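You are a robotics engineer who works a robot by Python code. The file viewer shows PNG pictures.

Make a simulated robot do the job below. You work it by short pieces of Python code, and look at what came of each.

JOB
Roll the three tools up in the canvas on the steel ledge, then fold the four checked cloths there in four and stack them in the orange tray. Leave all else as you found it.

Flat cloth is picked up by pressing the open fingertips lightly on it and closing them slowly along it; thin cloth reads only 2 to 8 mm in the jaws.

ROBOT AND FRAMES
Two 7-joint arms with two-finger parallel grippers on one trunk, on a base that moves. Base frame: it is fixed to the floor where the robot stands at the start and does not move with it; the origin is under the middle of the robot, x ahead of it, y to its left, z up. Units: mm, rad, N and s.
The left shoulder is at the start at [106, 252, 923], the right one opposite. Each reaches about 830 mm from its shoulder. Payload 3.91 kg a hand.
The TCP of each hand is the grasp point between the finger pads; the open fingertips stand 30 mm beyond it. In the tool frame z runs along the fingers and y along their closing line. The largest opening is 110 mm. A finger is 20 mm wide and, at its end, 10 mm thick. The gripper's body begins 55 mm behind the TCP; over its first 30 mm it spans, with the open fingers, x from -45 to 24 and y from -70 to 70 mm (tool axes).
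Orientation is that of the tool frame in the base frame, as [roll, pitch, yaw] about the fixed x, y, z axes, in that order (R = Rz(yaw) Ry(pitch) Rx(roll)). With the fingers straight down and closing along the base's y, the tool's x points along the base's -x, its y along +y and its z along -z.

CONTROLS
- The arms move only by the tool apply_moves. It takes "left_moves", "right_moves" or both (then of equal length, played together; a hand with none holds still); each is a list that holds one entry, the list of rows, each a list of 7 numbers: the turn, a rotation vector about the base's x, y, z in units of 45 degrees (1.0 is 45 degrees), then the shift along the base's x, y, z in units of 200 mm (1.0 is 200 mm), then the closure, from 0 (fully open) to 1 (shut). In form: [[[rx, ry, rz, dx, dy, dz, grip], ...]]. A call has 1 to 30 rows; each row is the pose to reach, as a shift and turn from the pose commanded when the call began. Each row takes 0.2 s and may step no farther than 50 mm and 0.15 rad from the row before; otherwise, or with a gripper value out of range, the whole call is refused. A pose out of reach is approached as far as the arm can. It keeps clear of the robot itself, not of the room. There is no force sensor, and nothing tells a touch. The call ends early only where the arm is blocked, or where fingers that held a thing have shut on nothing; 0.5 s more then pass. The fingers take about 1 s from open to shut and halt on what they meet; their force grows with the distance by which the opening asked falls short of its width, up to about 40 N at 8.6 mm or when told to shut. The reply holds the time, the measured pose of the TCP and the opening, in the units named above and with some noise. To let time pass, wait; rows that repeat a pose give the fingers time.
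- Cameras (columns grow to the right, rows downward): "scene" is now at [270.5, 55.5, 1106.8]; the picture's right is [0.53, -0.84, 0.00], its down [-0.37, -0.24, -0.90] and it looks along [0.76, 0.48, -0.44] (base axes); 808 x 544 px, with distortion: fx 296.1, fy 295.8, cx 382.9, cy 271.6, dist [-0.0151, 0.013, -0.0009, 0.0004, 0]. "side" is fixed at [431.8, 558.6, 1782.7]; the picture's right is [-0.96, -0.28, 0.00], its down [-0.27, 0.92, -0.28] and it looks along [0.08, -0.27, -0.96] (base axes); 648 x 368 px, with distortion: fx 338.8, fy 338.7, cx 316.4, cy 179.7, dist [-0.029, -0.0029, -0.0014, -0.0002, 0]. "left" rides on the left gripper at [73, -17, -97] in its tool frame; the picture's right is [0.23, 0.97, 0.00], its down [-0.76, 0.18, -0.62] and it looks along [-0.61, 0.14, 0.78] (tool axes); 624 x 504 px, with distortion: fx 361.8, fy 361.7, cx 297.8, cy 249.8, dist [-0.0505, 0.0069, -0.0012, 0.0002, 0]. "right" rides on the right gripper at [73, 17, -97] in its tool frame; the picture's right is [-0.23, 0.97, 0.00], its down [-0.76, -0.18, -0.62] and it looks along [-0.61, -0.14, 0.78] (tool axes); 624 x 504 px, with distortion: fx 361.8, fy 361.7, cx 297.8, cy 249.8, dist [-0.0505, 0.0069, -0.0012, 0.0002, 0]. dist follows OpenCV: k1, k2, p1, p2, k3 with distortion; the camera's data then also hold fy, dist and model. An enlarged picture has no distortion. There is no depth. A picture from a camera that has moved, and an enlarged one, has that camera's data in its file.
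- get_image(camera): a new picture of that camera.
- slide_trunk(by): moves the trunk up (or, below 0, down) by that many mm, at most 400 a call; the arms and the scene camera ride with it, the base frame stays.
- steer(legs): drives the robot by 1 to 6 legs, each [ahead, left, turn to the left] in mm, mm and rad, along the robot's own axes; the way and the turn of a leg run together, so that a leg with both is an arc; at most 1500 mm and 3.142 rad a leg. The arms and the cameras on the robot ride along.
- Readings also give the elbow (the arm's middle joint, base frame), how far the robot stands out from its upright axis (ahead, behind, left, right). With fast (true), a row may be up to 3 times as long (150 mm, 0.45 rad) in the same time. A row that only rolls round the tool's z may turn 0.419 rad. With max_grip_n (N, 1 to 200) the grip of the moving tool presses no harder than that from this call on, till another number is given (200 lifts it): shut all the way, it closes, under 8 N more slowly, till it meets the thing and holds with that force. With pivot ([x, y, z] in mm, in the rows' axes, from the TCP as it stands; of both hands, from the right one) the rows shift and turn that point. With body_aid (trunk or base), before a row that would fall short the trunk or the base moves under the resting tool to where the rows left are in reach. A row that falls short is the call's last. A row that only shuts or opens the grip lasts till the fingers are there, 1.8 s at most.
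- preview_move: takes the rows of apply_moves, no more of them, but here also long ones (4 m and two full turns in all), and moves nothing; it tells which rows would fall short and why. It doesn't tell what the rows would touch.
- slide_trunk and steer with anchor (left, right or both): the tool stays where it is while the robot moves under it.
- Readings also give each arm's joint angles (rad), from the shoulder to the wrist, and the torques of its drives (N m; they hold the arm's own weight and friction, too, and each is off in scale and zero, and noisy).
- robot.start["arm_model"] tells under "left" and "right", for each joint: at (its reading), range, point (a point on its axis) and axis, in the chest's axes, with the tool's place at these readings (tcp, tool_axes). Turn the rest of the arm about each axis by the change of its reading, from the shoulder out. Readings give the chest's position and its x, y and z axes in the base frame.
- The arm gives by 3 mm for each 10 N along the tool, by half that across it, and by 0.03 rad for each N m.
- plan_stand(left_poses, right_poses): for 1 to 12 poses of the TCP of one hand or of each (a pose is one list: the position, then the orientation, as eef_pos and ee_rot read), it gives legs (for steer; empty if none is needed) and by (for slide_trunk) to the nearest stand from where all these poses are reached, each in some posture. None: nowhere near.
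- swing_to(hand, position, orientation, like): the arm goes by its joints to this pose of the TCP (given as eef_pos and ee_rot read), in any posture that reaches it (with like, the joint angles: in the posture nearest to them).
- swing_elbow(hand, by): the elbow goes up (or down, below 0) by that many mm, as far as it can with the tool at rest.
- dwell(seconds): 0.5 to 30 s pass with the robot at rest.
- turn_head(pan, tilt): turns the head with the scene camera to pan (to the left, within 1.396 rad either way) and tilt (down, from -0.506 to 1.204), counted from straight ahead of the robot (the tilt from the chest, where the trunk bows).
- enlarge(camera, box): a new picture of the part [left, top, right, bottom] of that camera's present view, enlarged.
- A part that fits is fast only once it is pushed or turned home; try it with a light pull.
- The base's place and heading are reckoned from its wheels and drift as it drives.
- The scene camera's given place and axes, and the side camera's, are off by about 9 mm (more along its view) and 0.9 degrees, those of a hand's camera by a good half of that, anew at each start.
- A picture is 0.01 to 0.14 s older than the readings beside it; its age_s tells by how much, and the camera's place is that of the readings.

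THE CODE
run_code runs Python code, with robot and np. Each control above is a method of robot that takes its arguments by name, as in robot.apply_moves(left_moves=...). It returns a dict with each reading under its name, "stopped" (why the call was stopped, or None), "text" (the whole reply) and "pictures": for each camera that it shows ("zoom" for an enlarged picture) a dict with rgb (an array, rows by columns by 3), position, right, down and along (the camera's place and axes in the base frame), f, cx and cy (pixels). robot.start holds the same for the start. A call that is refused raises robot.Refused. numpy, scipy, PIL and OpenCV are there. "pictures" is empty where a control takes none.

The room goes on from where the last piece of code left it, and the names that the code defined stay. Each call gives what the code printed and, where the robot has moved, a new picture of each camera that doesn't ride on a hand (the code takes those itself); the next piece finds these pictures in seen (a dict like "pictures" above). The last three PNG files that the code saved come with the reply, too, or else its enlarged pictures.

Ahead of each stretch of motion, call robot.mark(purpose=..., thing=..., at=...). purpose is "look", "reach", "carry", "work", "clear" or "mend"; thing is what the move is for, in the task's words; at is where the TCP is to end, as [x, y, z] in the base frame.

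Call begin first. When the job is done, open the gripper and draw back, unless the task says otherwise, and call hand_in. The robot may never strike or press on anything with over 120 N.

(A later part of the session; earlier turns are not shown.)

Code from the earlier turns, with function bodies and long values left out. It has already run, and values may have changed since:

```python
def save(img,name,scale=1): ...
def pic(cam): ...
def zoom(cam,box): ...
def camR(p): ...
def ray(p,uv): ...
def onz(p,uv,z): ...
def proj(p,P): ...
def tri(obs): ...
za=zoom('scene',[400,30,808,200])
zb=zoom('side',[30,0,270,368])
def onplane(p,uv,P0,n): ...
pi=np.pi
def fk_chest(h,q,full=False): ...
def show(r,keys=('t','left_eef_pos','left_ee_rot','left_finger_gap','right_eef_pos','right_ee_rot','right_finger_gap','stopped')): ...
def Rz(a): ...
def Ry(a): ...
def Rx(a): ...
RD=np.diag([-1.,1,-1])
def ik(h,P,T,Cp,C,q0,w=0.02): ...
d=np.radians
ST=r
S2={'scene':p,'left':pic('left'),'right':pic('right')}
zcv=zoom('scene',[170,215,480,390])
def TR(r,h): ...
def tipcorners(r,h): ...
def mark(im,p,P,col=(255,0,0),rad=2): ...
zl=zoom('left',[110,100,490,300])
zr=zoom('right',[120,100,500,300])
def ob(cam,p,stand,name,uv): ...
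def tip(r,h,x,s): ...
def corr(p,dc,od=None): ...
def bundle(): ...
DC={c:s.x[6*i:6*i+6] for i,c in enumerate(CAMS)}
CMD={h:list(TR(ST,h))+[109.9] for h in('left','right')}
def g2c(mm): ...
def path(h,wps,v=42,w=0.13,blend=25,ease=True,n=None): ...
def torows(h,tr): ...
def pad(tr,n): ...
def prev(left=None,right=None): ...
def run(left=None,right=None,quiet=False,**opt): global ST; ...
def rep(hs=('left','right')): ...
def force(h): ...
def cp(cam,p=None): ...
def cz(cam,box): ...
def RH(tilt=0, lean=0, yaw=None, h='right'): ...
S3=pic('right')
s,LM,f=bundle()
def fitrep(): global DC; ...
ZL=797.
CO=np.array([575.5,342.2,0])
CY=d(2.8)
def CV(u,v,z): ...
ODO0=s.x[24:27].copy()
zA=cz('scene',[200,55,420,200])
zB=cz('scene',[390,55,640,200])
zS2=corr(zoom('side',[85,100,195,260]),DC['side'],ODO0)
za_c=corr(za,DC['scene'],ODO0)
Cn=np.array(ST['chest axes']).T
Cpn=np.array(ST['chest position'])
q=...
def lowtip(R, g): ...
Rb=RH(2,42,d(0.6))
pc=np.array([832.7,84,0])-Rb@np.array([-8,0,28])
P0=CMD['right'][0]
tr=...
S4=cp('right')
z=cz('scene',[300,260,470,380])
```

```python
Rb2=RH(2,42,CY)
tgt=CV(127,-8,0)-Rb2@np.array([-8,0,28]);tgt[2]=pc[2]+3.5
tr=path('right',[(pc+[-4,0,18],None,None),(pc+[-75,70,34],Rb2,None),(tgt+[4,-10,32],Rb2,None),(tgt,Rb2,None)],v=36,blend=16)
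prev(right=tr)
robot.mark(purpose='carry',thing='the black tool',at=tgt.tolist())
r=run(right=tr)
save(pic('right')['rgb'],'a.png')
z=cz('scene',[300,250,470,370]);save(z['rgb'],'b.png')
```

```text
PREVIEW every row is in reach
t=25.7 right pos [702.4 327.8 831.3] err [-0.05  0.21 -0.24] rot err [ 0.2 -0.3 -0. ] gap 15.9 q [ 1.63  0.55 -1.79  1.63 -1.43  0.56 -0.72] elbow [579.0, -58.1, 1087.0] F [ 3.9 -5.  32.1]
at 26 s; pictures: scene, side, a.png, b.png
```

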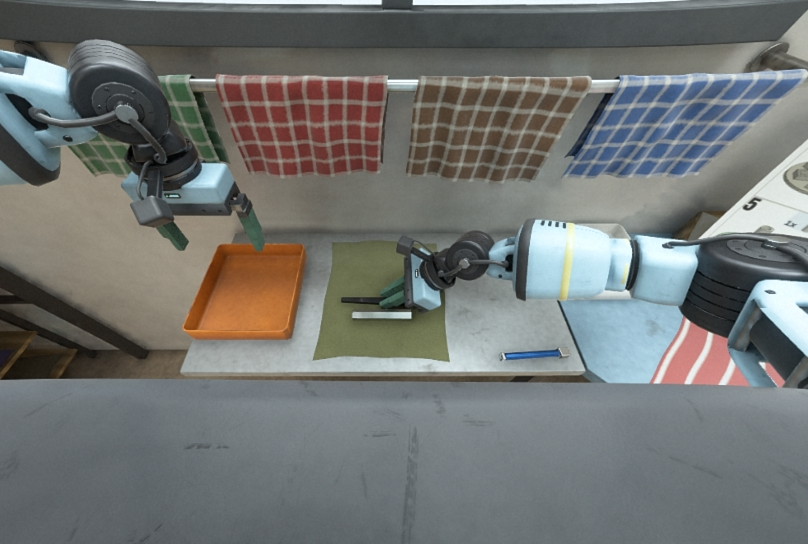

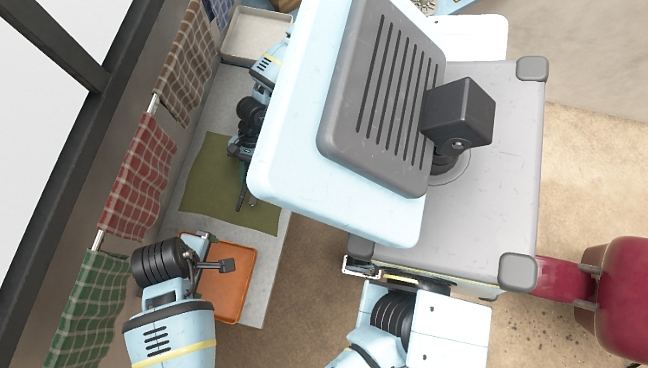

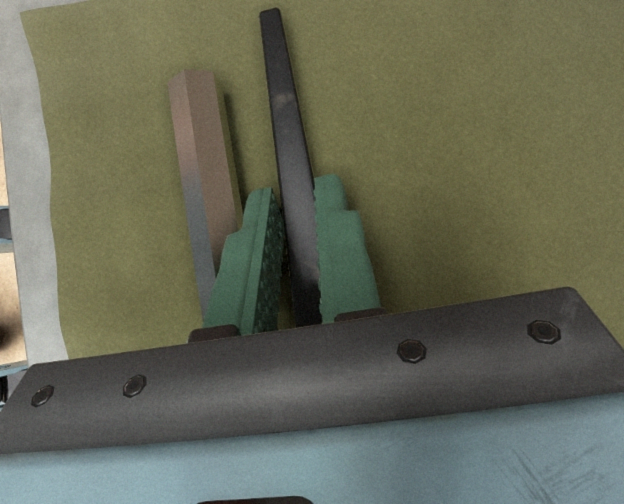

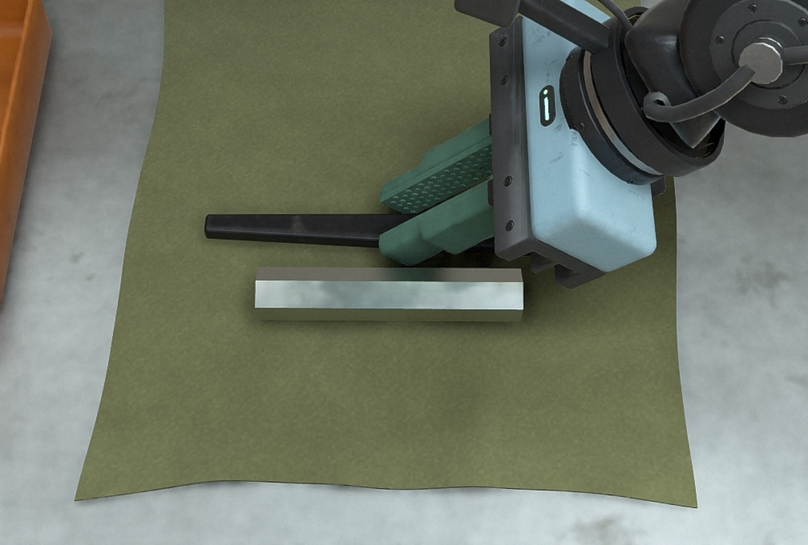

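```python
P0=CMD['right'][0]
robot.mark(purpose='clear',thing='the black tool',at=(P0+[0,-10,45]).tolist())
r=run(right=[(P0,CMD['right'][1],22.)],quiet=True)
Rg=RH(0,0,d(7.1));pb=np.array([603.6,49,ZL+33])
robot.mark(purpose='reach',thing='the blue tool',at=pb.tolist())
tr=path('right',[(P0+[0,-8,48],None,22),(pb+[0,8,45],Rg,34),(pb+[0,0,24],Rg,34)],v=42,blend=18)
prev(right=tr)
r=run(right=tr)
S5=cp('right');save(S5['rgb'],'a.png',2)
z=cz('scene',[300,250,470,370]);save(z['rgb'],'b.png')
```

```text
PREVIEW every row is in reach
t=28.7 right pos [603.3  49.1 854.2] err [-0.3  0.1  0.2] rot err [ 0.  -0.1  0.1] gap 33.9 q [ 2.01  1.09 -2.15  2.2  -1.87  1.14 -0.48] elbow [480.2, -199.2, 1179.9] F [ 4.2 -0.3 29.8]
at 29 s; pictures: scene, side, a.png, b.png
```

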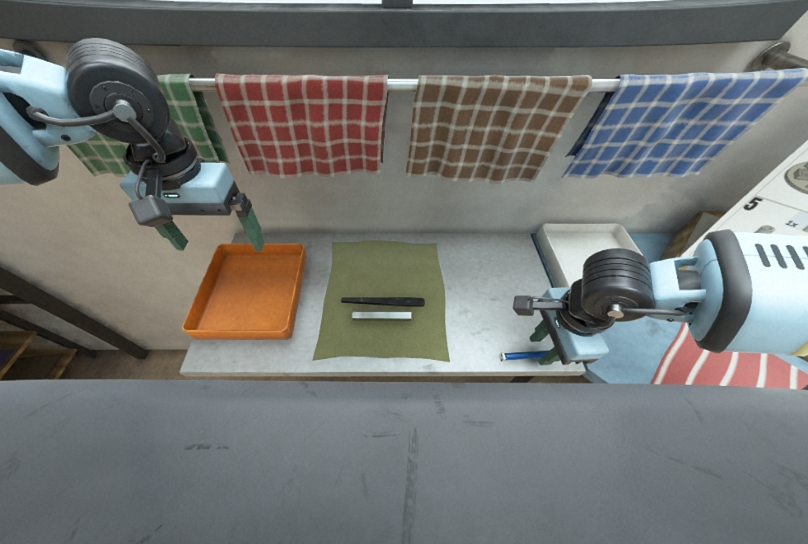

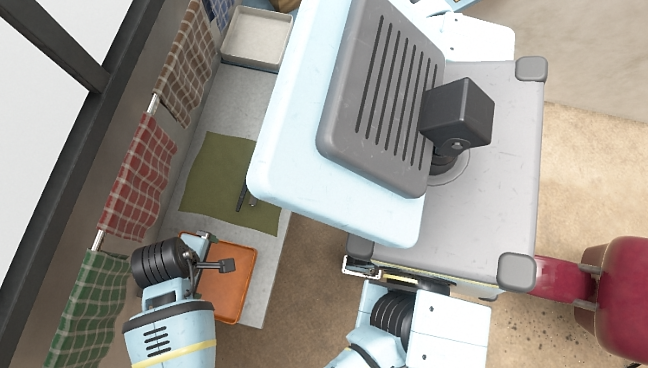

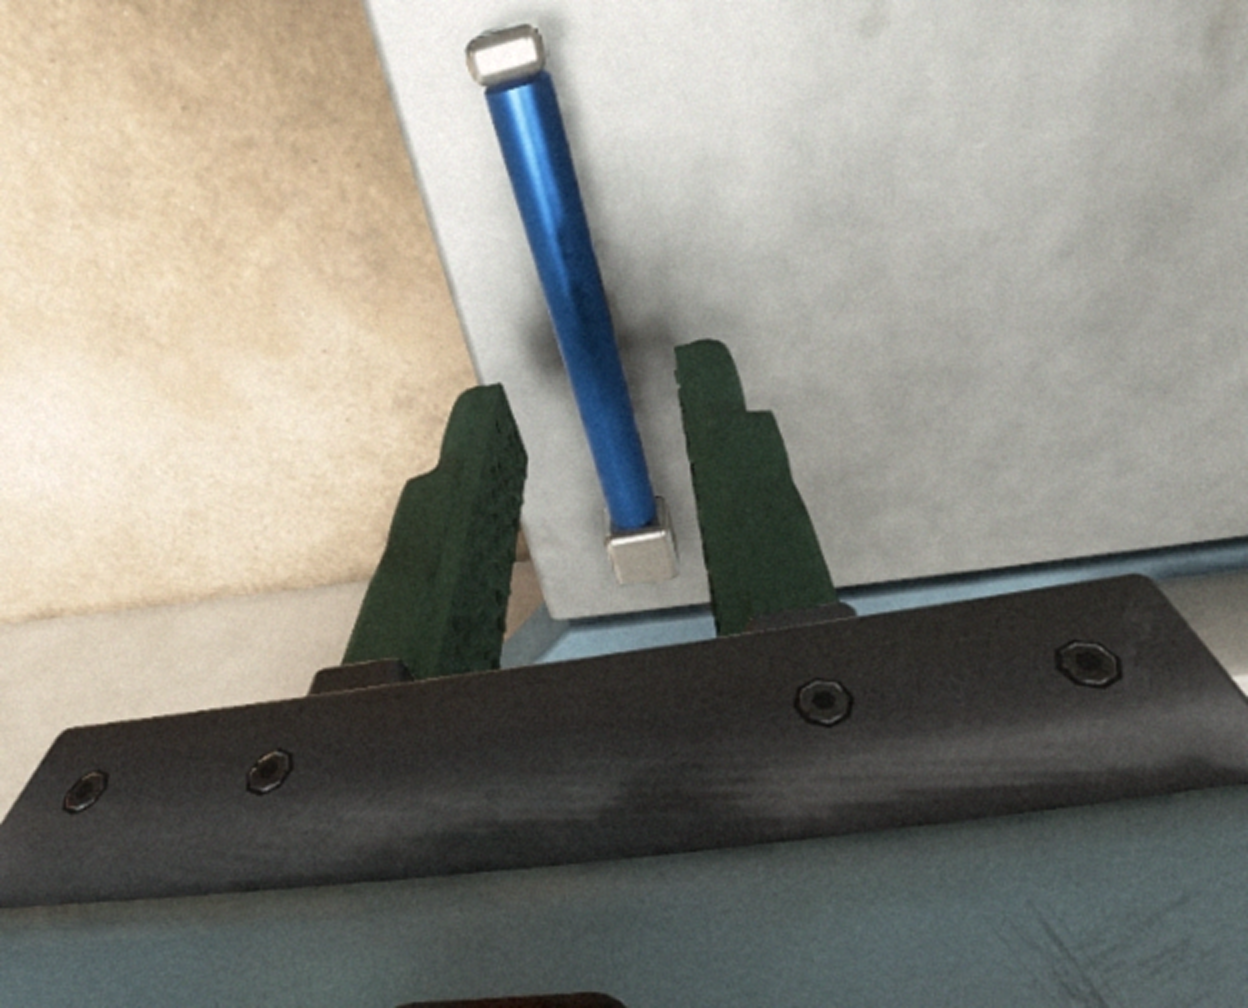

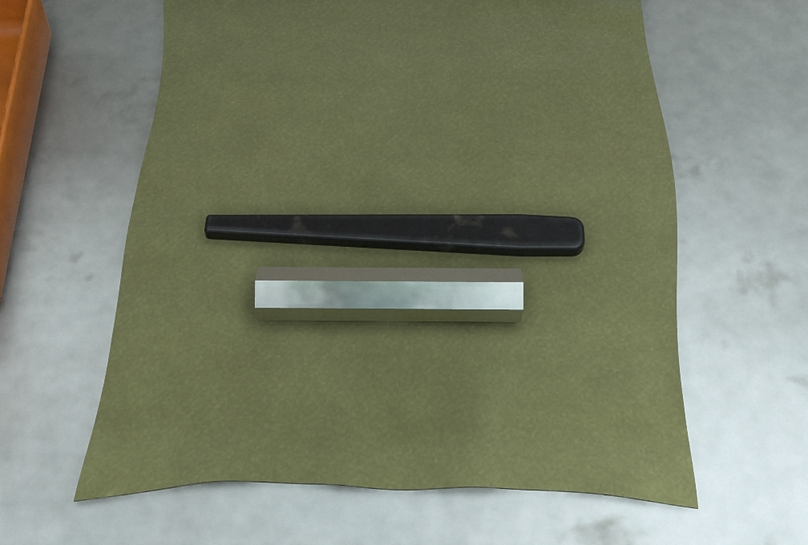

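```python
def toCV(P): return (np.array(P).reshape(-1,3)-CO)@Rz(CY)
print('blue',onz(S5,np.array([(487,95),(552,75),(612,520),(655,515)])/2,806))
print('black',toCV(onz(z,[(206,217),(206,231),(583,219),(583,249),(390,215),(390,240)],808)))
print('hex top',toCV(onz(z,[(255,280),(523,282)],823)))
print('edge',toCV(onz(z,[(74,501),(140,493),(200,484),(260,482),(330,486),(390,490),(470,487),(550,491),(620,497),(698,508)],800)))
print('ledge edge',toCV([LM['lNR'],LM['lNL']]))
r=run(right=path('right',[(pb,Rg,26)],v=16))
r=run(right=[(CMD['right'][0],CMD['right'][1],0.)],max_grip_n=20)
save(pic('right')['rgb'],'a.png')
```

```text
blue [[589.72 105.44 806.  ]
 [601.9  107.34 806.  ]
 [603.     3.06 806.  ]
 [614.42   3.62 806.  ]]
black [[133.14  87.93 808.  ]
 [125.46  87.18 808.  ]
 [134.82 -90.86 808.  ]
 [118.46 -89.72 808.  ]
 [135.61   0.69 808.  ]
 [121.91   0.47 808.  ]]
hex top [[ 91.54  60.3  823.  ]
 [ 92.37 -59.39 823.  ]]
edge [[  -1.7   131.05  800.  ]
 [   2.13  103.82  800.  ]
 [   6.39   78.97  800.  ]
 [   7.63   53.68  800.  ]
 [   6.34   23.99  800.  ]
 [   4.99   -1.38  800.  ]
 [   6.78  -35.15  800.  ]
 [   5.56  -68.85  800.  ]
 [   3.41  -98.16  800.  ]
 [  -0.8  -130.42  800.  ]]
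ledge edge [[ -12.34 -386.22  796.75]
 [ -26.74  378.53  796.07]]
t=30.1 right pos [603.2  49.  829.7] err [-0.4  0.  -0.3] rot err [-0.1 -0.1  0.1] gap 24.9 q [ 1.97  1.06 -2.18  2.16 -1.92  1.09 -0.46] elbow [488.1, -193.1, 1172.0] F [ 4.5 -0.2 28.7]
t=31.4 right pos [603.4  49.1 829.7] err [-0.2  0.1 -0.3] rot err [-0.1 -0.1  0.1] gap 11.9 q [ 1.97  1.06 -2.18  2.16 -1.92  1.09 -0.46] elbow [488.1, -193.1, 1172.0] F [ 3.4 -3.3 31.8]
at 31 s; pictures: scene, side, a.png
```

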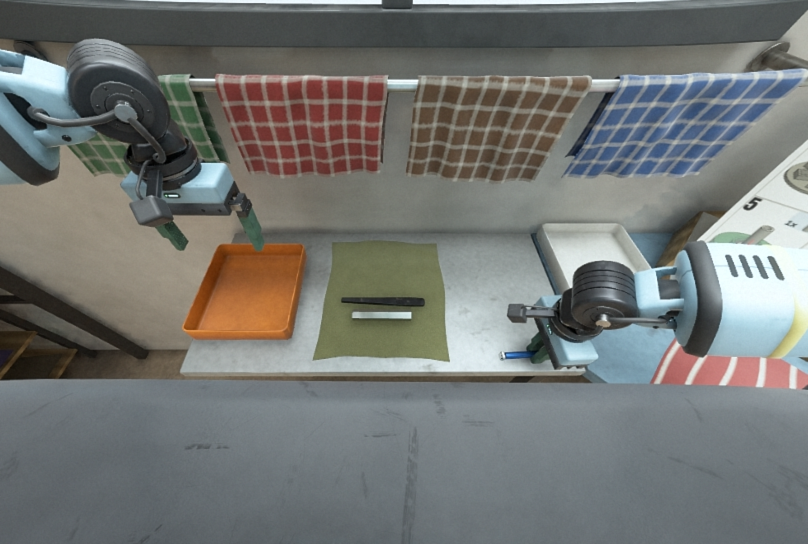

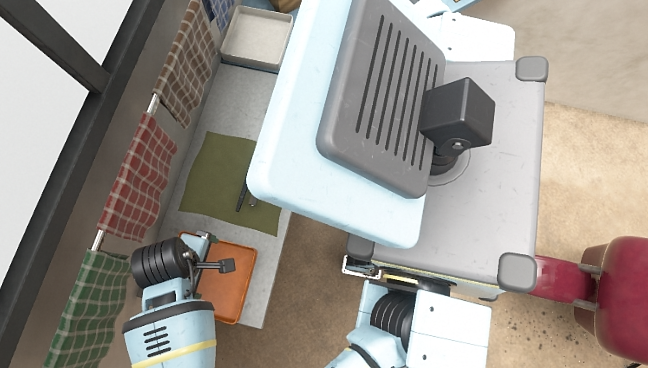

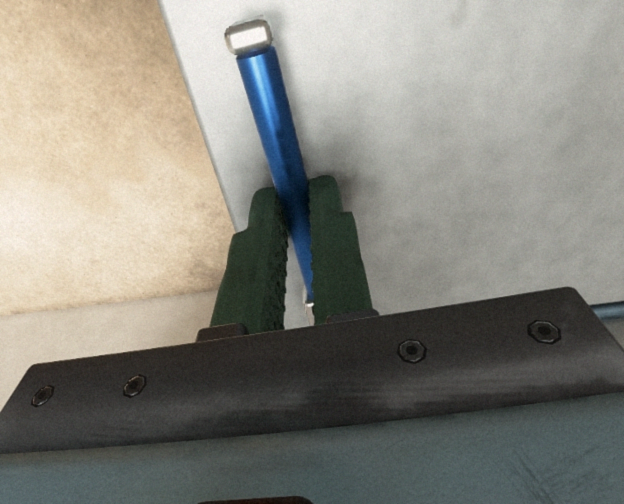

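```python
Rp=RH(0,0,CY-d(0.5))
tgt=CV(127.5,-4,843.5)
tr=path('right',[(pb+[3,8,42],None,None),(CV(126,-22,878),Rp,None),(tgt+[0,0,14],Rp,None),(tgt,Rp,None)],v=38,blend=16)
prev(right=tr)
robot.mark(purpose='carry',thing='the blue tool',at=tgt.tolist())
r=run(right=tr)
save(pic('right')['rgb'],'a.png',2)
z=cz('scene',[300,250,470,370]);save(z['rgb'],'b.png')
```

```text
PREVIEW every row is in reach
t=34.0 right pos [703.4 344.6 843.3] err [ 0.36  0.17 -0.2 ] rot err [-0.1  0.2  0. ] gap 11.6 q [ 1.86  0.15 -1.92  1.46 -1.62  1.21 -0.23] elbow [620.0, 70.1, 1144.9] F [-1.2 -7.6 44.7]
at 34 s; pictures: scene, side, a.png, b.png
```

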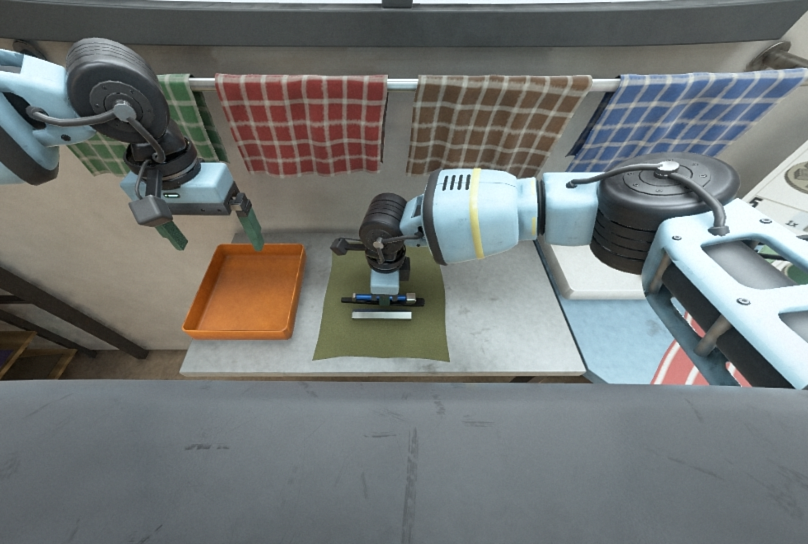

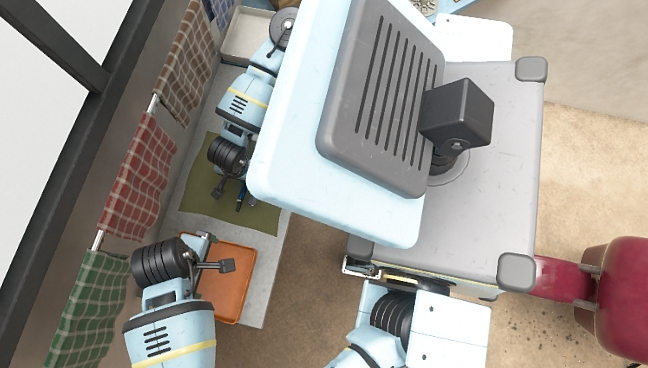

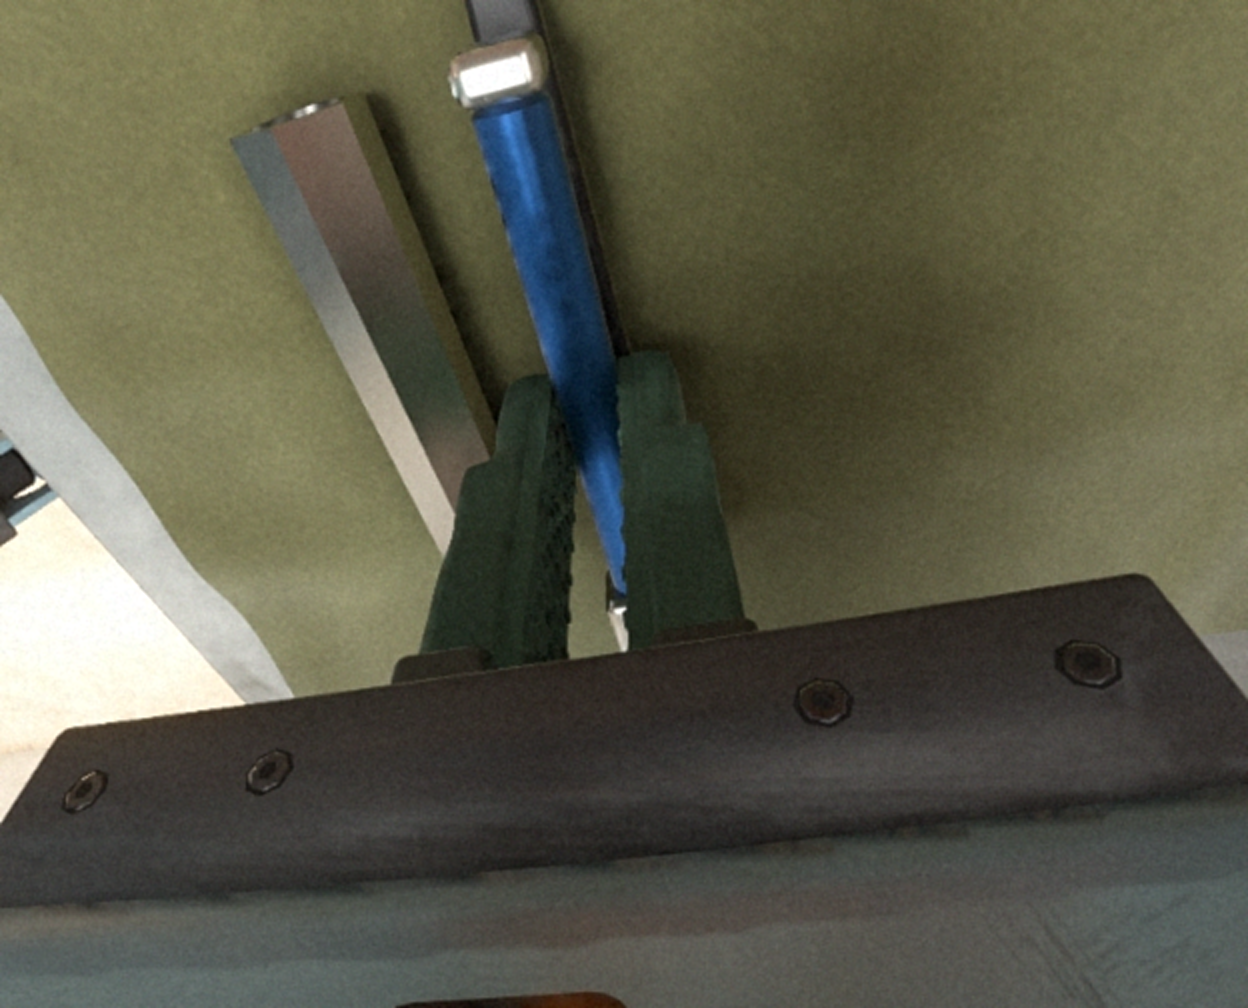

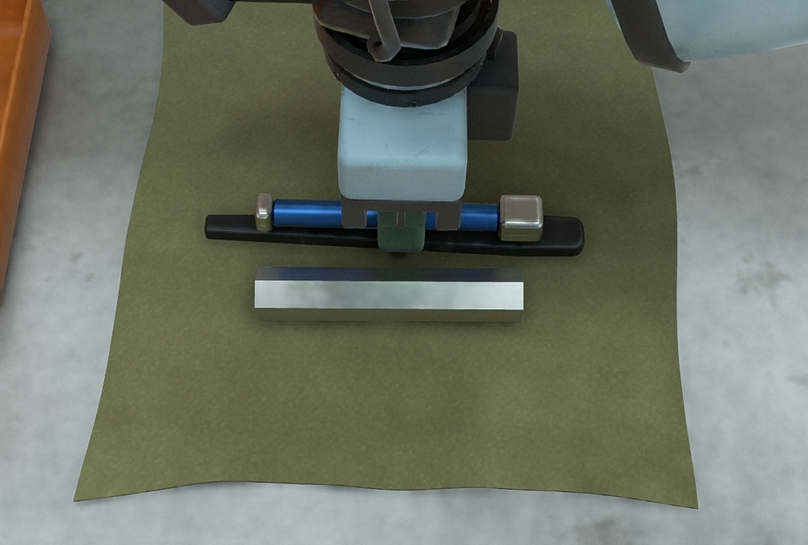

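```python
SG={'right':1,'left':-1}
def by_tip(h,tipP,R,g,front=True,x=0):
    return np.array(tipP,float)-R@np.array([x,(1 if front else -1)*SG[h]*g/2,30])
def edgepose(h,u,z,tilt,g,v=103,lean=12):
    R=RH(tilt,lean,CY,h);P=by_tip(h,CV(u,-SG[h]*v,0),R,g)
    low=min((P+R@np.array([x,SG[h]*g/2,30]))[2] for x in(-10,10))
    return (P+[0,0,z-low],R,g)
P0=CMD['right'][0]
trR=path('right',[(P0+[-3,-3,42],None,22),(CV(25,-100,885),RH(28,10,CY),70),edgepose('right',26,825,45,85),edgepose('right',28,803,45,85)],v=42,blend=15)
trL=path('left',[(CV(10,135,920),RH(25,10,CY,'left'),90),edgepose('left',26,825,45,85),edgepose('left',28,803,45,85)],v=42,blend=15)
print(len(trR),len(trL))
prev(left=trL,right=trR)
prev(left=[edgepose('left',28,803,45,85),edgepose('left',-24,797,65,45),edgepose('left',-24,797,65,0),edgepose('left',60,840,0,0),edgepose('left',85,830,-30,0)],
     right=[edgepose('right',28,803,45,85),edgepose('right',-20,797,65,45),edgepose('right',-20,797,65,0),edgepose('right',60,840,0,0),edgepose('right',85,830,-30,0)])
```

```text
10 17
PREVIEW left hand would fall short: row 15, 16, 17 (row 15: joint 4, 5 at its end (1 is at the shoulder); short by 28.0 mm and 0.087 rad; another posture of the arm reaches the last pose; with body_aid the robot looks for a place from which the rows are in reach)
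right hand would fall short: row 8, 9, 10, 11, 12, 13, 14, 15, 16, 17 (row 8: joint 3, 5 at its end (1 is at the shoulder); short by 23.0 mm and 0.087 rad; another posture of the arm reaches the last pose; with body_aid the robot looks for a place from which the rows are in reach)
PREVIEW left hand would fall short: row 1, 2, 3, 4 (row 1: joint 5 at its end (1 is at the shoulder); short by 73.0 mm and 0.384 rad; another posture of the arm reaches the last pose; with body_aid the robot looks for a place from which the rows are in reach)
right hand would fall short: row 1, 2, 3, 4 (row 1: joint 5 at its end (1 is at the shoulder); short by 40.0 mm and 0.157 rad; another posture of the arm reaches the last pose; with body_aid the robot looks for a place from which the rows are in reach)
at 34 s; pictures: scene, side
```

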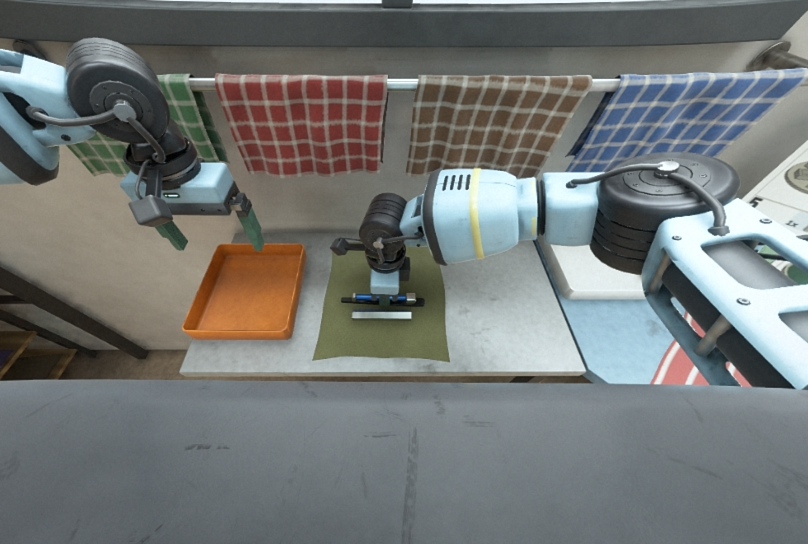

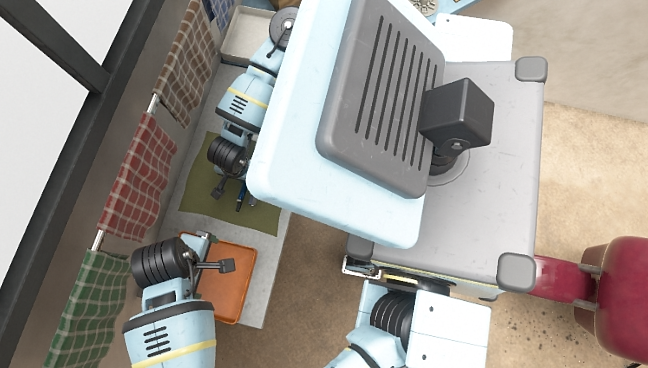

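```python
def qpath(h,poses,q=None,show=True):
    C=np.array(ST['chest axes']).T;Cp=np.array(ST['chest position'])
    q=np.array(ST[h+'_joint angles']) if q is None else np.array(q)
    for P,R,g in poses:
        q,e1,e2,pts=ik(h,P,R,Cp,C,q)
        if show: print(h,q,round(e1,1),round(e2,2),'el',pts[3].round(0),'wr',pts[5].round(0))
    return q
for lean in(30,42):
    print('lean',lean)
    W={h:[edgepose(h,26,850,20,85,lean=lean),edgepose(h,28,803,45,85,lean=lean),edgepose(h,-22,797,60,45,lean=lean),edgepose(h,60,840,0,0,lean=lean),edgepose(h,85,830,-30,0,lean=lean)] for h in SG}
    qpath('right',W['right'])
    prev(**W)
```

```text
lean 30
right [ 1.53  0.98 -1.81  2.44 -2.57  0.87  0.06] 0.0 0.0 el [ 492. -174. 1092.] wr [ 507.  126. 1019.]
right [-0.03  0.42 -0.41  2.29 -2.84  0.83 -1.24] 0.1 0.0 el [198. -55. 890.] wr [450. 122. 911.]
right [-0.28  0.32 -0.34  2.26 -2.84  0.43 -1.59] 0.0 0.0 el [121. -30. 915.] wr [388. 120. 875.]
right [ 0.66  0.25 -0.31  2.02 -2.26  1.89 -0.86] 0.0 0.0 el [410.   7. 880.] wr [ 646.  132. 1035.]
right [ 0.96  0.27 -0.46  1.47 -1.88  1.99 -0.7 ] 0.0 0.0 el [494.  10. 929.] wr [766. 138. 999.]
PREVIEW every row is in reach
lean 42
right [ 1.43  1.09 -1.76  2.37 -2.48  0.54 -0.15] 0.0 0.0 el [ 457. -198. 1090.] wr [518.  89. 995.]
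right [ 0.32  0.89 -0.83  2.2  -2.84  0.44 -0.74] 0.1 0.0 el [ 309. -169.  957.] wr [470.  86. 893.]
right [-0.07  0.71 -0.55  2.2  -2.84  0.23 -1.22] 0.0 0.0 el [ 209. -136.  937.] wr [413.  84. 863.]
right [ 0.75  0.63 -0.57  1.99 -1.85  1.37 -0.8 ] 0.0 0.0 el [ 423. -102.  934.] wr [ 648.   95. 1010.]
right [ 0.96  0.46 -0.61  1.5  -1.58  1.69 -0.71] 0.0 0.0 el [485. -47. 943.] wr [754. 100. 977.]
PREVIEW every row is in reach
at 34 s; pictures: scene, side
```

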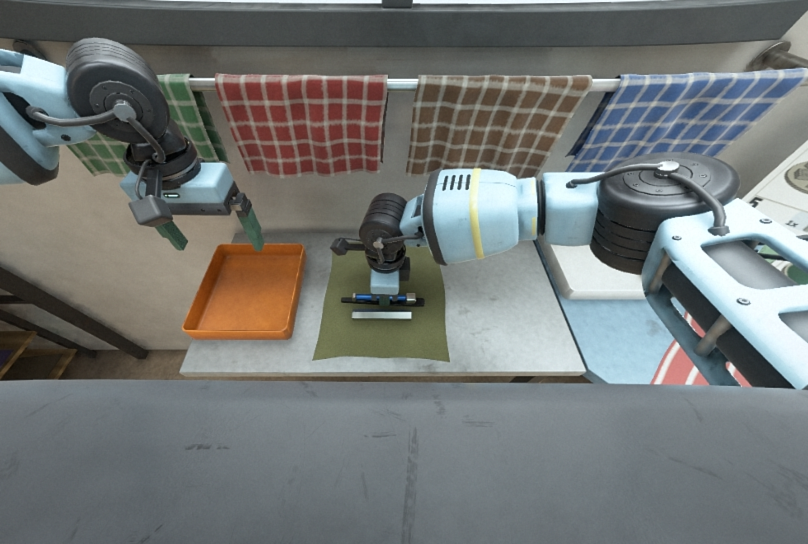

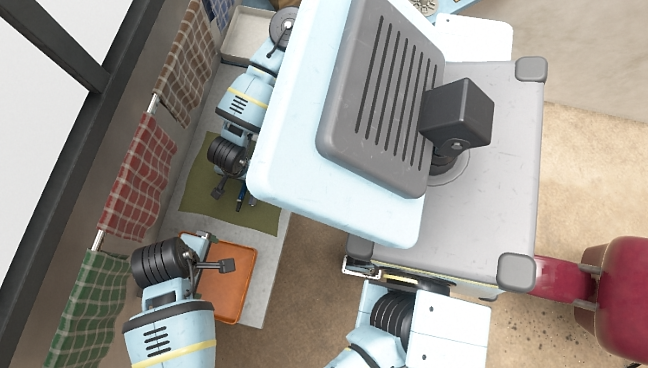

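```python
zcv_c=corr(zcv,DC['scene']);zb_c=corr(zb,DC['side'],ODO0);zl_c=corr(zl,DC['left']);L2=corr(S2['left'],DC['left'])
TRAY=[]
for nm,obs in [('NR',[(zcv_c,(304,345)),(zb_c,(569/2,498/2))]),('NL',[(zcv_c,(34,342)),(zb_c,(529/2,642/2)),(L2,(491,45))]),('FL',[(zcv_c,(129,121)),(zb_c,(372/2,605/2)),(L2,(386,267))]),('FR',[(zcv_c,(348,122)),(zb_c,(420/2,465/2)),(L2,(200,236))])]:
    x,e=tri(obs);TRAY.append(x);print(nm,x,np.round(e,1))
TRAY=np.array(TRAY)
def boxpts(x0,x1,y0,y1,z0,z1,st=10):
    ax=[np.linspace(a,b,max(2,int(abs(b-a)/st)+1)) for a,b in((x0,x1),(y0,y1),(z0,z1))]
    G=np.stack(np.meshgrid(*ax,indexing='ij'),-1)
    m=np.ones(G.shape[:3],bool);m[1:-1,1:-1,1:-1]=False
    return G[m]
sph=np.array([[np.cos(a)*np.cos(b),np.sin(a)*np.cos(b),np.sin(b)] for a in np.linspace(0,2*pi,16,endpoint=False) for b in np.linspace(-1.5,1.5,9)])
def handpts(h,P,R,g,parts=False):
    cy=17*SG[h]
    D={'fing':np.vstack([boxpts(-10,10,s*g/2,s*(g/2+10),8,30,5) for s in(1,-1)]+[boxpts(-10,10,s*g/2,s*(g/2+16),-55,8) for s in(1,-1)]),
       'body':np.vstack([boxpts(-26,24,-66,66,-110,-55),boxpts(-50,-24,-45,45,-110,-62),boxpts(-36,36,-36,36,-150,-110)]),
       'cam':boxpts(62,105,cy-24,cy+24,-130,-85),
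       'wrist':sph*52+[0,0,-190]}
    D={k:v@R.T+P for k,v in D.items()}
    return D if parts else np.vstack(list(D.values()))
LO=np.array([556.2,337.4,0]);LY=d(3.85)
def toL(P): return (np.array(P,float).reshape(-1,3)-LO)@Rz(LY)
def LG(u,v,z): return LO+Rz(LY)@np.array([u,v,0])+[0,0,z]
print('ledge corners',toL([LM[k] for k in('lNR','lNL','lFL','lFR')]));print('tray',toL(TRAY))
def sdbox(Q,lo,hi):
    q=np.maximum(np.array(lo)-Q,Q-np.array(hi));return np.linalg.norm(np.maximum(q,0),axis=1)+np.minimum(q.max(1),0)
```

```text
NR [606.48 525.07 836.79] [1.9 1.9]
NL [592.82 714.24 844.17] [1.9 2.1 2.5]
FL [809.65 734.3  838.51] [1.  0.6 1.5]
FR [822.22 540.47 840.2 ] [1.4 2.8 2.4]
ledge corners [[   0.16 -382.44  796.75]
 [  -0.22  382.45  796.07]
 [ 357.46  380.78  796.85]
 [ 355.13 -383.15  797.19]]
tray [[ 62.76 183.87 836.79]
 [ 61.84 373.53 844.17]
 [279.53 378.99 838.51]
 [279.06 184.75 840.2 ]]
at 34 s; pictures: none, as the robot has not moved
```

```python
OBST={'ledge':([0,-383,772],[356,382,797]),'wall':([356,-900,0],[500,900,2000]),
 'trayR':([58,180,797],[284,186,841]),'trayL':([58,376,797],[284,382,841]),'trayN':([58,180,797],[64,382,841]),'trayF':([278,180,797],[284,382,841]),
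 'rail':([262,-600,1168],[282,600,1187]),'hang':([258,-530,1027],[300,530,1180]),'white':([165,-620,797],[360,-392,850])}
def clear(left=None,right=None,skip=()):
    T={h:tr for h,tr in(('left',left),('right',right)) if tr};n=max(map(len,T.values()));res={}
    for i in range(n):
        A={}
        for h in SG:
            pose=T[h][min(i,len(T[h])-1)] if h in T else CMD[h]
            D=handpts(h,*pose,parts=True);A[h]=np.vstack(list(D.values()))
            if h not in T: continue
            for part,Q in D.items():
                Q=toL(Q)
                for o,(lo,hi) in OBST.items():
                    if o in skip: continue
                    m=sdbox(Q,lo,hi).min();k=(h,part,o)
                    if k not in res or m<res[k][0]: res[k]=(m,i)
        from scipy.spatial import cKDTree
        m=cKDTree(A['left']).query(A['right'])[0].min()
        if 'hh' not in res or m<res['hh'][0]: res['hh']=(m,i)
    print('clearance:',{k:(round(float(v[0]),1),v[1]) for k,v in res.items() if v[0]<20 or k=='hh'})
EP=lambda h,u,z,tilt,g,lean=33: edgepose(h,u,z,tilt,g,v=96,lean=lean)
P0=CMD['right'][0]
CMD['right'][2]=22.
trR=path('right',[(P0+[-3,-3,42],None,22),(CV(15,-95,880),RH(18,28,CY),70),EP('right',25,830,42,88),EP('right',28,803,45,88)],v=42,blend=15)
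trL=path('left',[(CV(-5,135,915),RH(20,28,CY,'left'),95),EP('left',25,830,42,88),EP('left',28,803,45,88)],v=42,blend=15)
trR=path('right',[(P0+[-3,-3,42],None,22),(CV(15,-95,880),RH(18,28,CY),70),EP('right',25,830,42,88),EP('right',28,803,45,88)],v=42,blend=15,n=len(trL))
print(len(trR),len(trL));clear(trL,trR);prev(trL,trR)
W={h:[EP(h,28,803,45,88),EP(h,-22,797,60,45),EP(h,-22,797,60,0),EP(h,30,850,20,0),EP(h,70,842,0,0),EP(h,85,830,-25,0)] for h in SG}
clear(**W);prev(**W)
```

```text
17 17
clearance: {('right', 'fing', 'ledge'): (6.0, 16), ('left', 'fing', 'ledge'): (6.0, 16), 'hh': (70.4, 1)}
PREVIEW every row is in reach
clearance: {('right', 'fing', 'ledge'): (0.0, 1), ('left', 'fing', 'ledge'): (-1.7, 2), 'hh': (141.1, 1)}
PREVIEW right hand would fall short: row 1, 2, 3, 4 (row 1: joint 5 at its end (1 is at the shoulder); short by 57.0 mm and 0.297 rad; another posture of the arm reaches the last pose; with body_aid the robot looks for a place from which the rows are in reach)
at 34 s; pictures: scene, side
```

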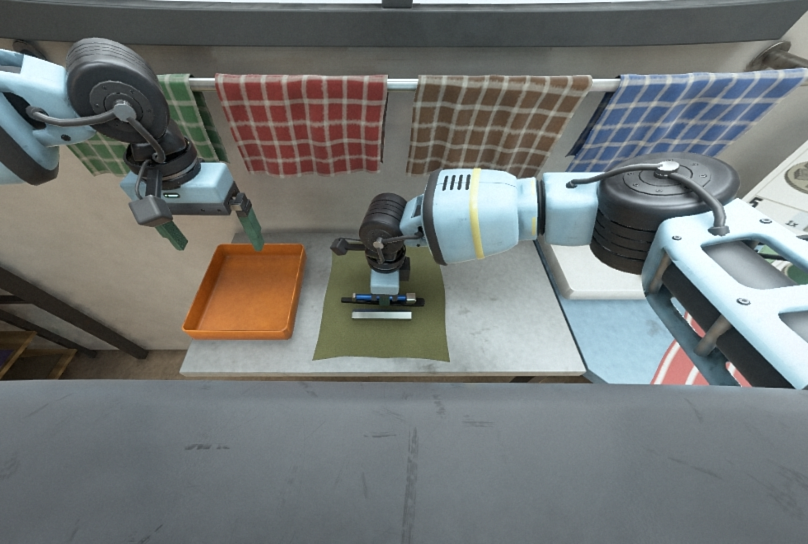

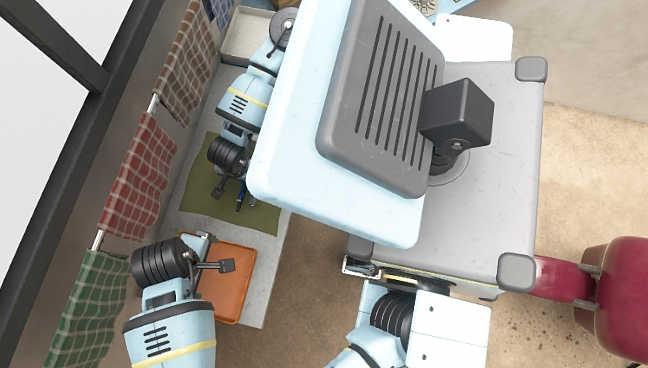

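```python
for lean in(33,40,46):
    EP=lambda h,u,z,tilt,g: edgepose(h,u,z,tilt,g,v=96,lean=lean)
    trL=path('left',[(CV(-5,135,915),RH(18,lean-4,CY,'left'),95),EP('left',25,830,42,88),EP('left',28,803,45,88)],v=42,blend=15)
    trR=path('right',[(P0+[-3,-3,42],None,22),(CV(15,-95,880),RH(15,lean-4,CY),70),EP('right',25,830,42,88),EP('right',28,803,45,88)],v=42,blend=15,n=len(trL))
    W={h:[EP(h,0,797,52,70),EP(h,-25,797,60,45),EP(h,-25,797,60,0),EP(h,0,830,42,0),EP(h,30,850,20,0),EP(h,70,842,0,0),EP(h,85,830,-25,0)] for h in SG}
    print(lean);clear(trL+W['left'],trR+W['right']);prev(trL+W['left'],trR+W['right'])
    qpath('right',trR[-5::2]+W['right'][:2],q=qpath('right',trR[:-5],show=False))
```

```text
33
clearance: {('right', 'fing', 'ledge'): (0.0, 18), ('left', 'fing', 'ledge'): (0.0, 18), 'hh': (70.9, 1)}
PREVIEW every row is in reach
right [ 0.79  0.92 -1.18  2.39 -2.84  0.94 -0.31] 0.1 0.0 el [ 402. -167.  983.] wr [485. 131. 976.]
right [ 0.12  0.62 -0.56  2.36 -2.84  0.87 -0.96] 0.1 0.0 el [ 251. -108.  907.] wr [457. 121. 939.]
right [ 0.04  0.54 -0.5   2.27 -2.84  0.75 -1.11] 0.0 0.0 el [225. -88. 900.] wr [453. 120. 906.]
right [-0.14  0.43 -0.41  2.26 -2.84  0.59 -1.36] 0.0 0.0 el [169. -61. 904.] wr [419. 118. 886.]
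right [-0.25  0.4  -0.39  2.25 -2.84  0.4  -1.52] 0.0 0.0 el [136. -53. 916.] wr [390. 117. 872.]
40
clearance: {('right', 'fing', 'ledge'): (0.0, 18), ('right', 'body', 'ledge'): (14.7, 17), ('left', 'fing', 'ledge'): (0.0, 18), ('left', 'body', 'ledge'): (10.7, 17), ('left', 'body', 'trayR'): (13.4, 24), 'hh': (71.1, 1)}
PREVIEW every row is in reach
right [ 1.09  1.01 -1.5   2.35 -2.84  0.68 -0.14] 0.0 0.0 el [ 436. -184. 1033.] wr [498. 112. 969.]
right [ 0.37  0.9  -0.85  2.32 -2.84  0.62 -0.65] 0.0 0.0 el [ 321. -169.  958.] wr [469. 100. 930.]
right [ 0.25  0.81 -0.76  2.22 -2.84  0.52 -0.82] 0.0 0.0 el [ 291. -152.  939.] wr [465.  99. 896.]
right [ 0.02  0.7  -0.59  2.22 -2.84  0.42 -1.09] 0.0 0.0 el [ 230. -129.  927.] wr [433.  97. 877.]
right [-0.12  0.63 -0.51  2.21 -2.84  0.28 -1.3 ] 0.0 0.0 el [ 189. -115.  928.] wr [405.  96. 865.]
46
clearance: {('right', 'fing', 'ledge'): (0.0, 18), ('right', 'body', 'ledge'): (4.7, 17), ('left', 'fing', 'ledge'): (-0.2, 20), ('left', 'body', 'ledge'): (3.2, 17), ('left', 'body', 'trayR'): (6.0, 24), 'hh': (71.9, 1)}
PREVIEW every row is in reach
right [ 1.24  1.05 -1.66  2.31 -2.84  0.49 -0.06] 0.0 0.0 el [ 448. -190. 1057.] wr [510.  97. 961.]
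right [ 0.58  1.01 -1.07  2.27 -2.84  0.42 -0.51] 0.0 0.0 el [ 357. -189.  992.] wr [481.  84. 921.]
right [ 0.43  0.93 -0.96  2.17 -2.84  0.33 -0.68] 0.0 0.0 el [ 331. -176.  968.] wr [477.  83. 885.]
right [ 0.18  0.85 -0.76  2.17 -2.84  0.26 -0.94] 0.0 0.0 el [ 276. -163.  950.] wr [446.  81. 868.]
right [ 0.01  0.79 -0.65  2.17 -2.84  0.16 -1.15] 0.0 0.0 el [ 234. -151.  944.] wr [420.  80. 857.]
at 34 s; pictures: scene, side
```

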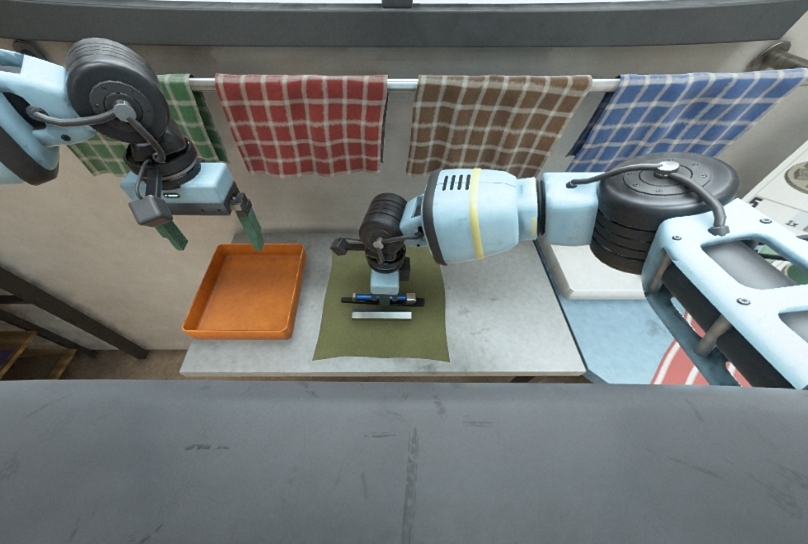

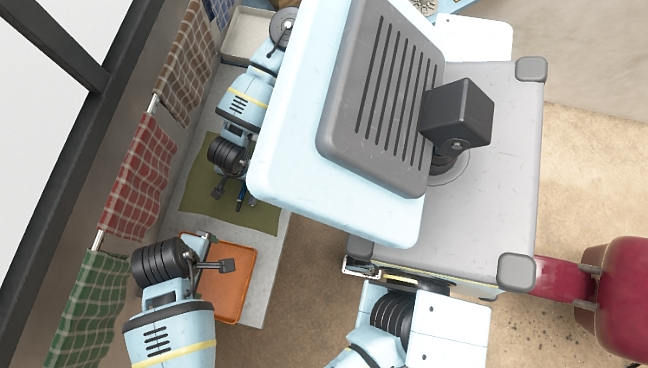

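```python
def RO(h,tilt=0,lean=0,yaw=None):
    # camera outward; closing along ledge depth
    s=SG[h]
    return Rz(LY if yaw is None else yaw)@Ry(-d(tilt))@Rx(s*d(lean))@Rz(s*pi/2)@RD
def epose(h,u,z,tilt,g,v=100,lean=8):
    R=RO(h,tilt,lean,CY);fy=-SG[h]
    P=CV(u,-SG[h]*v,0)-R@np.array([0,fy*g/2,30])
    low=min((P+R@np.array([x,fy*g/2,30]))[2] for x in(-10,10))
    return (P+[0,0,z-low],R,g)
print(RO('right')[:,0],RO('right')[:,1],RO('left')[:,0],RO('left')[:,1])
for h in SG:
  for q0 in ([1.3,0.7,-1.3,2.0,0.8,-1.0,0.3],[1.0,0.5,-0.9,2.0,0.6,-1.0,0.0]):
    print(h,q0)
    W=[epose(h,25,850,35,88),epose(h,28,803,45,88),epose(h,-25,797,62,45),epose(h,70,842,0,0),epose(h,85,830,-30,0)]
    if h=='right': W+=[(CV(60,0,835),RO(h,35),50),(CV(75,0,835),RO(h,-50),50)]
    W+=[(LG(260,-SG[h]*95+(130 if h=='left' else 130),1187),RO(h,55,8),30),(LG(60,-SG[h]*95,815),RO(h,60,8),30)]
    qpath(h,W,q0)
```

```text
[ 0.07 -1.    0.  ] [-1.   -0.07  0.  ] [-0.07  1.    0.  ] [1.   0.07 0.  ]
right [1.3, 0.7, -1.3, 2.0, 0.8, -1.0, 0.3]
right [ 1.26  0.67 -1.72  2.46  0.17 -1.62  0.15] 0.0 0.0 el [ 512.  -96. 1004.] wr [ 446.  205. 1004.]
right [ 1.16  0.65 -1.87  2.29 -0.21 -1.53  0.22] 0.0 0.0 el [492. -93. 979.] wr [425. 204. 927.]
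right [ 1.04  0.59 -2.04  2.23 -0.7  -1.7   0.29] 0.0 0.0 el [467. -79. 947.] wr [354. 201. 880.]
right [ 1.27  0.56 -1.14  1.95  1.1  -1.66 -0.35] 0.0 0.0 el [ 536.  -66. 1008.] wr [ 652.  215. 1061.]
right [ 1.32  0.35 -1.06  1.37  1.45 -1.89 -0.59] 0.0 0.0 el [ 562.   -1. 1007.] wr [ 776.  221. 1020.]
right [ 1.22  0.26 -1.49  1.97  0.25 -1.71 -0.05] 0.0 0.0 el [538.  30. 966.] wr [527. 338. 991.]
right [ 1.45 -0.09 -1.34  0.7   1.67 -1.99 -0.73] 0.1 0.0 el [ 578.  151. 1035.] wr [796. 356. 957.]
right [ 1.91  0.16 -1.19  1.65  0.65 -1.58 -0.36] 0.0 0.0 el [ 623.   68. 1183.] wr [ 661.  353. 1295.]
right [ 1.2   0.63 -1.84  2.17 -0.41 -1.46  0.21] 0.0 0.0 el [502. -87. 984.] wr [462. 209. 909.]
right [1.0, 0.5, -0.9, 2.0, 0.6, -1.0, 0.0]
right [ 0.88  0.66 -1.34  2.46  0.06 -1.66 -0.17] 0.0 0.0 el [441. -97. 941.] wr [ 446.  205. 1004.]
right [ 0.79  0.68 -1.47  2.29 -0.3  -1.45 -0.08] 0.0 0.0 el [ 414. -104.  931.] wr [425. 204. 927.]
right [ 0.68  0.67 -1.64  2.23 -0.83 -1.47  0.05] 0.0 0.0 el [ 379. -105.  917.] wr [354. 201. 880.]
right [ 1.03  0.42 -0.83  1.95  0.9  -1.89 -0.5 ] 0.0 0.0 el [501. -29. 948.] wr [ 652.  215. 1061.]
right [ 1.24  0.3  -0.92  1.37  1.33 -1.99 -0.61] 0.0 0.0 el [551.  13. 986.] wr [ 776.  221. 1020.]
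right [ 1.13  0.25 -1.41  1.97  0.18 -1.73 -0.14] 0.0 0.0 el [520.  33. 946.] wr [527. 338. 991.]
right [ 1.45 -0.09 -1.34  0.7   1.67 -1.99 -0.73] 0.1 0.0 el [ 578.  151. 1035.] wr [796. 356. 957.]
right [ 1.91  0.16 -1.19  1.65  0.65 -1.58 -0.36] 0.0 0.0 el [ 623.   68. 1183.] wr [ 661.  353. 1295.]
right [ 1.2   0.63 -1.84  2.17 -0.41 -1.46  0.21] 0.0 0.0 el [502. -87. 984.] wr [462. 209. 909.]
left [1.3, 0.7, -1.3, 2.0, 0.8, -1.0, 0.3]
left [ 1.27  0.67 -1.71  2.45  0.17 -1.61  0.14] 0.0 0.0 el [ 465.  773. 1005.] wr [ 433.  466. 1004.]
left [ 1.17  0.65 -1.86  2.29 -0.2  -1.52  0.21] 0.0 0.0 el [445. 767. 979.] wr [412. 465. 927.]
left [ 1.04  0.6  -2.03  2.23 -0.7  -1.68  0.28] 0.0 0.0 el [421. 752. 948.] wr [342. 462. 880.]
left [ 1.27  0.55 -1.14  1.95  1.1  -1.66 -0.36] 0.0 0.0 el [ 492.  743. 1008.] wr [ 639.  476. 1061.]
left [ 1.32  0.34 -1.07  1.36  1.45 -1.89 -0.6 ] 0.0 0.0 el [ 526.  680. 1008.] wr [ 763.  482. 1020.]
left [ 1.61  0.75 -0.77  1.99  0.81 -1.52 -0.72] 0.0 0.0 el [ 499.  804. 1120.] wr [ 645.  595. 1295.]
left [ 0.81  0.61 -1.42  2.16 -0.51 -1.36 -0.09] 0.0 0.0 el [377. 752. 924.] wr [445. 452. 909.]
left [1.0, 0.5, -0.9, 2.0, 0.6, -1.0, 0.0]
left [ 0.89  0.66 -1.34  2.45  0.07 -1.65 -0.18] 0.0 0.0 el [394. 766. 942.] wr [ 433.  466. 1004.]
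left [ 0.8   0.68 -1.47  2.29 -0.29 -1.44 -0.09] 0.0 0.0 el [366. 770. 932.] wr [412. 465. 927.]
left [ 0.68  0.68 -1.64  2.23 -0.83 -1.45  0.05] 0.0 0.0 el [332. 768. 918.] wr [342. 462. 880.]
left [ 1.04  0.41 -0.84  1.95  0.91 -1.89 -0.51] 0.0 0.0 el [463. 703. 949.] wr [ 639.  476. 1061.]
left [ 1.25  0.29 -0.92  1.36  1.33 -1.99 -0.62] 0.0 0.0 el [517. 666. 988.] wr [ 763.  482. 1020.]
left [ 1.53  0.68 -0.65  1.99  0.75 -1.59 -0.79] 0.0 0.0 el [ 506.  788. 1097.] wr [ 645.  595. 1295.]
left [ 0.71  0.6  -1.31  2.16 -0.54 -1.31 -0.17] 0.0 0.0 el [355. 747. 912.] wr [445. 452. 909.]
at 34 s; pictures: none, as the robot has not moved
```

```python
def fkb(h,q):
    C=np.array(ST['chest axes']).T;Cp=np.array(ST['chest position']);P,T=fk_chest(h,q);return C@P+Cp,C@T
def swingsim(h,q0,q1,g,n=20): return [(*fkb(h,np.array(q0)+(np.array(q1)-q0)*t),g) for t in np.linspace(0,1,n)]
trR=path('right',[(P0+[-3,-3,42],None,22),(CV(30,-110,915),RH(8,0,CY),80)],v=42,blend=15)
qa=qpath('right',trR,show=False)
preR=epose('right',15,870,33,88);preL=epose('left',15,870,33,88)
qR=qpath('right',[preR],[1.5,0.75,-1.8,2.4,0.4,-1.5,0.3]);qL=qpath('left',[preL],[1.5,0.75,-1.8,2.4,0.4,-1.5,0.3])
sR=swingsim('right',qa,qR,80);print(qa);print(np.array([p[0] for p in sR[::2]]).round(0));clear(right=sR)
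sL=swingsim('left',np.array(ST['left_joint angles']),qL,110);print(np.array([p[0] for p in sL[::2]]).round(0));clear(left=sL,right=[preR])
```

```text
right [ 1.49  0.61 -1.86  2.49  0.33 -1.64  0.32] 7.5 0.02 el [ 553.  -78. 1048.] wr [ 447.  211. 1026.]
left [ 1.46  0.62 -1.83  2.49  0.32 -1.64  0.29] 6.8 0.01 el [ 502.  761. 1043.] wr [ 434.  461. 1027.]
[ 2.06  0.55 -1.96  2.2  -1.84  1.26  0.13]
[[ 611.  234.  915.]
 [ 538.  285.  910.]
 [ 484.  333.  936.]
 [ 460.  373.  976.]
 [ 469.  401. 1011.]
 [ 501.  413. 1027.]
 [ 541.  405. 1016.]
 [ 571.  378.  979.]
 [ 579.  333.  930.]
 [ 563.  273.  884.]]
clearance: {'hh': (119.9, 11)}
[[ 666.  596. 1038.]
 [ 642.  507. 1015.]
 [ 618.  431. 1015.]
 [ 605.  374. 1029.]
 [ 606.  339. 1042.]
 [ 618.  324. 1041.]
 [ 630.  328. 1018.]
 [ 629.  347.  977.]
 [ 607.  378.  927.]
 [ 564.  418.  883.]]
clearance: {'hh': (57.1, 8)}
at 34 s; pictures: none, as the robot has not moved
```

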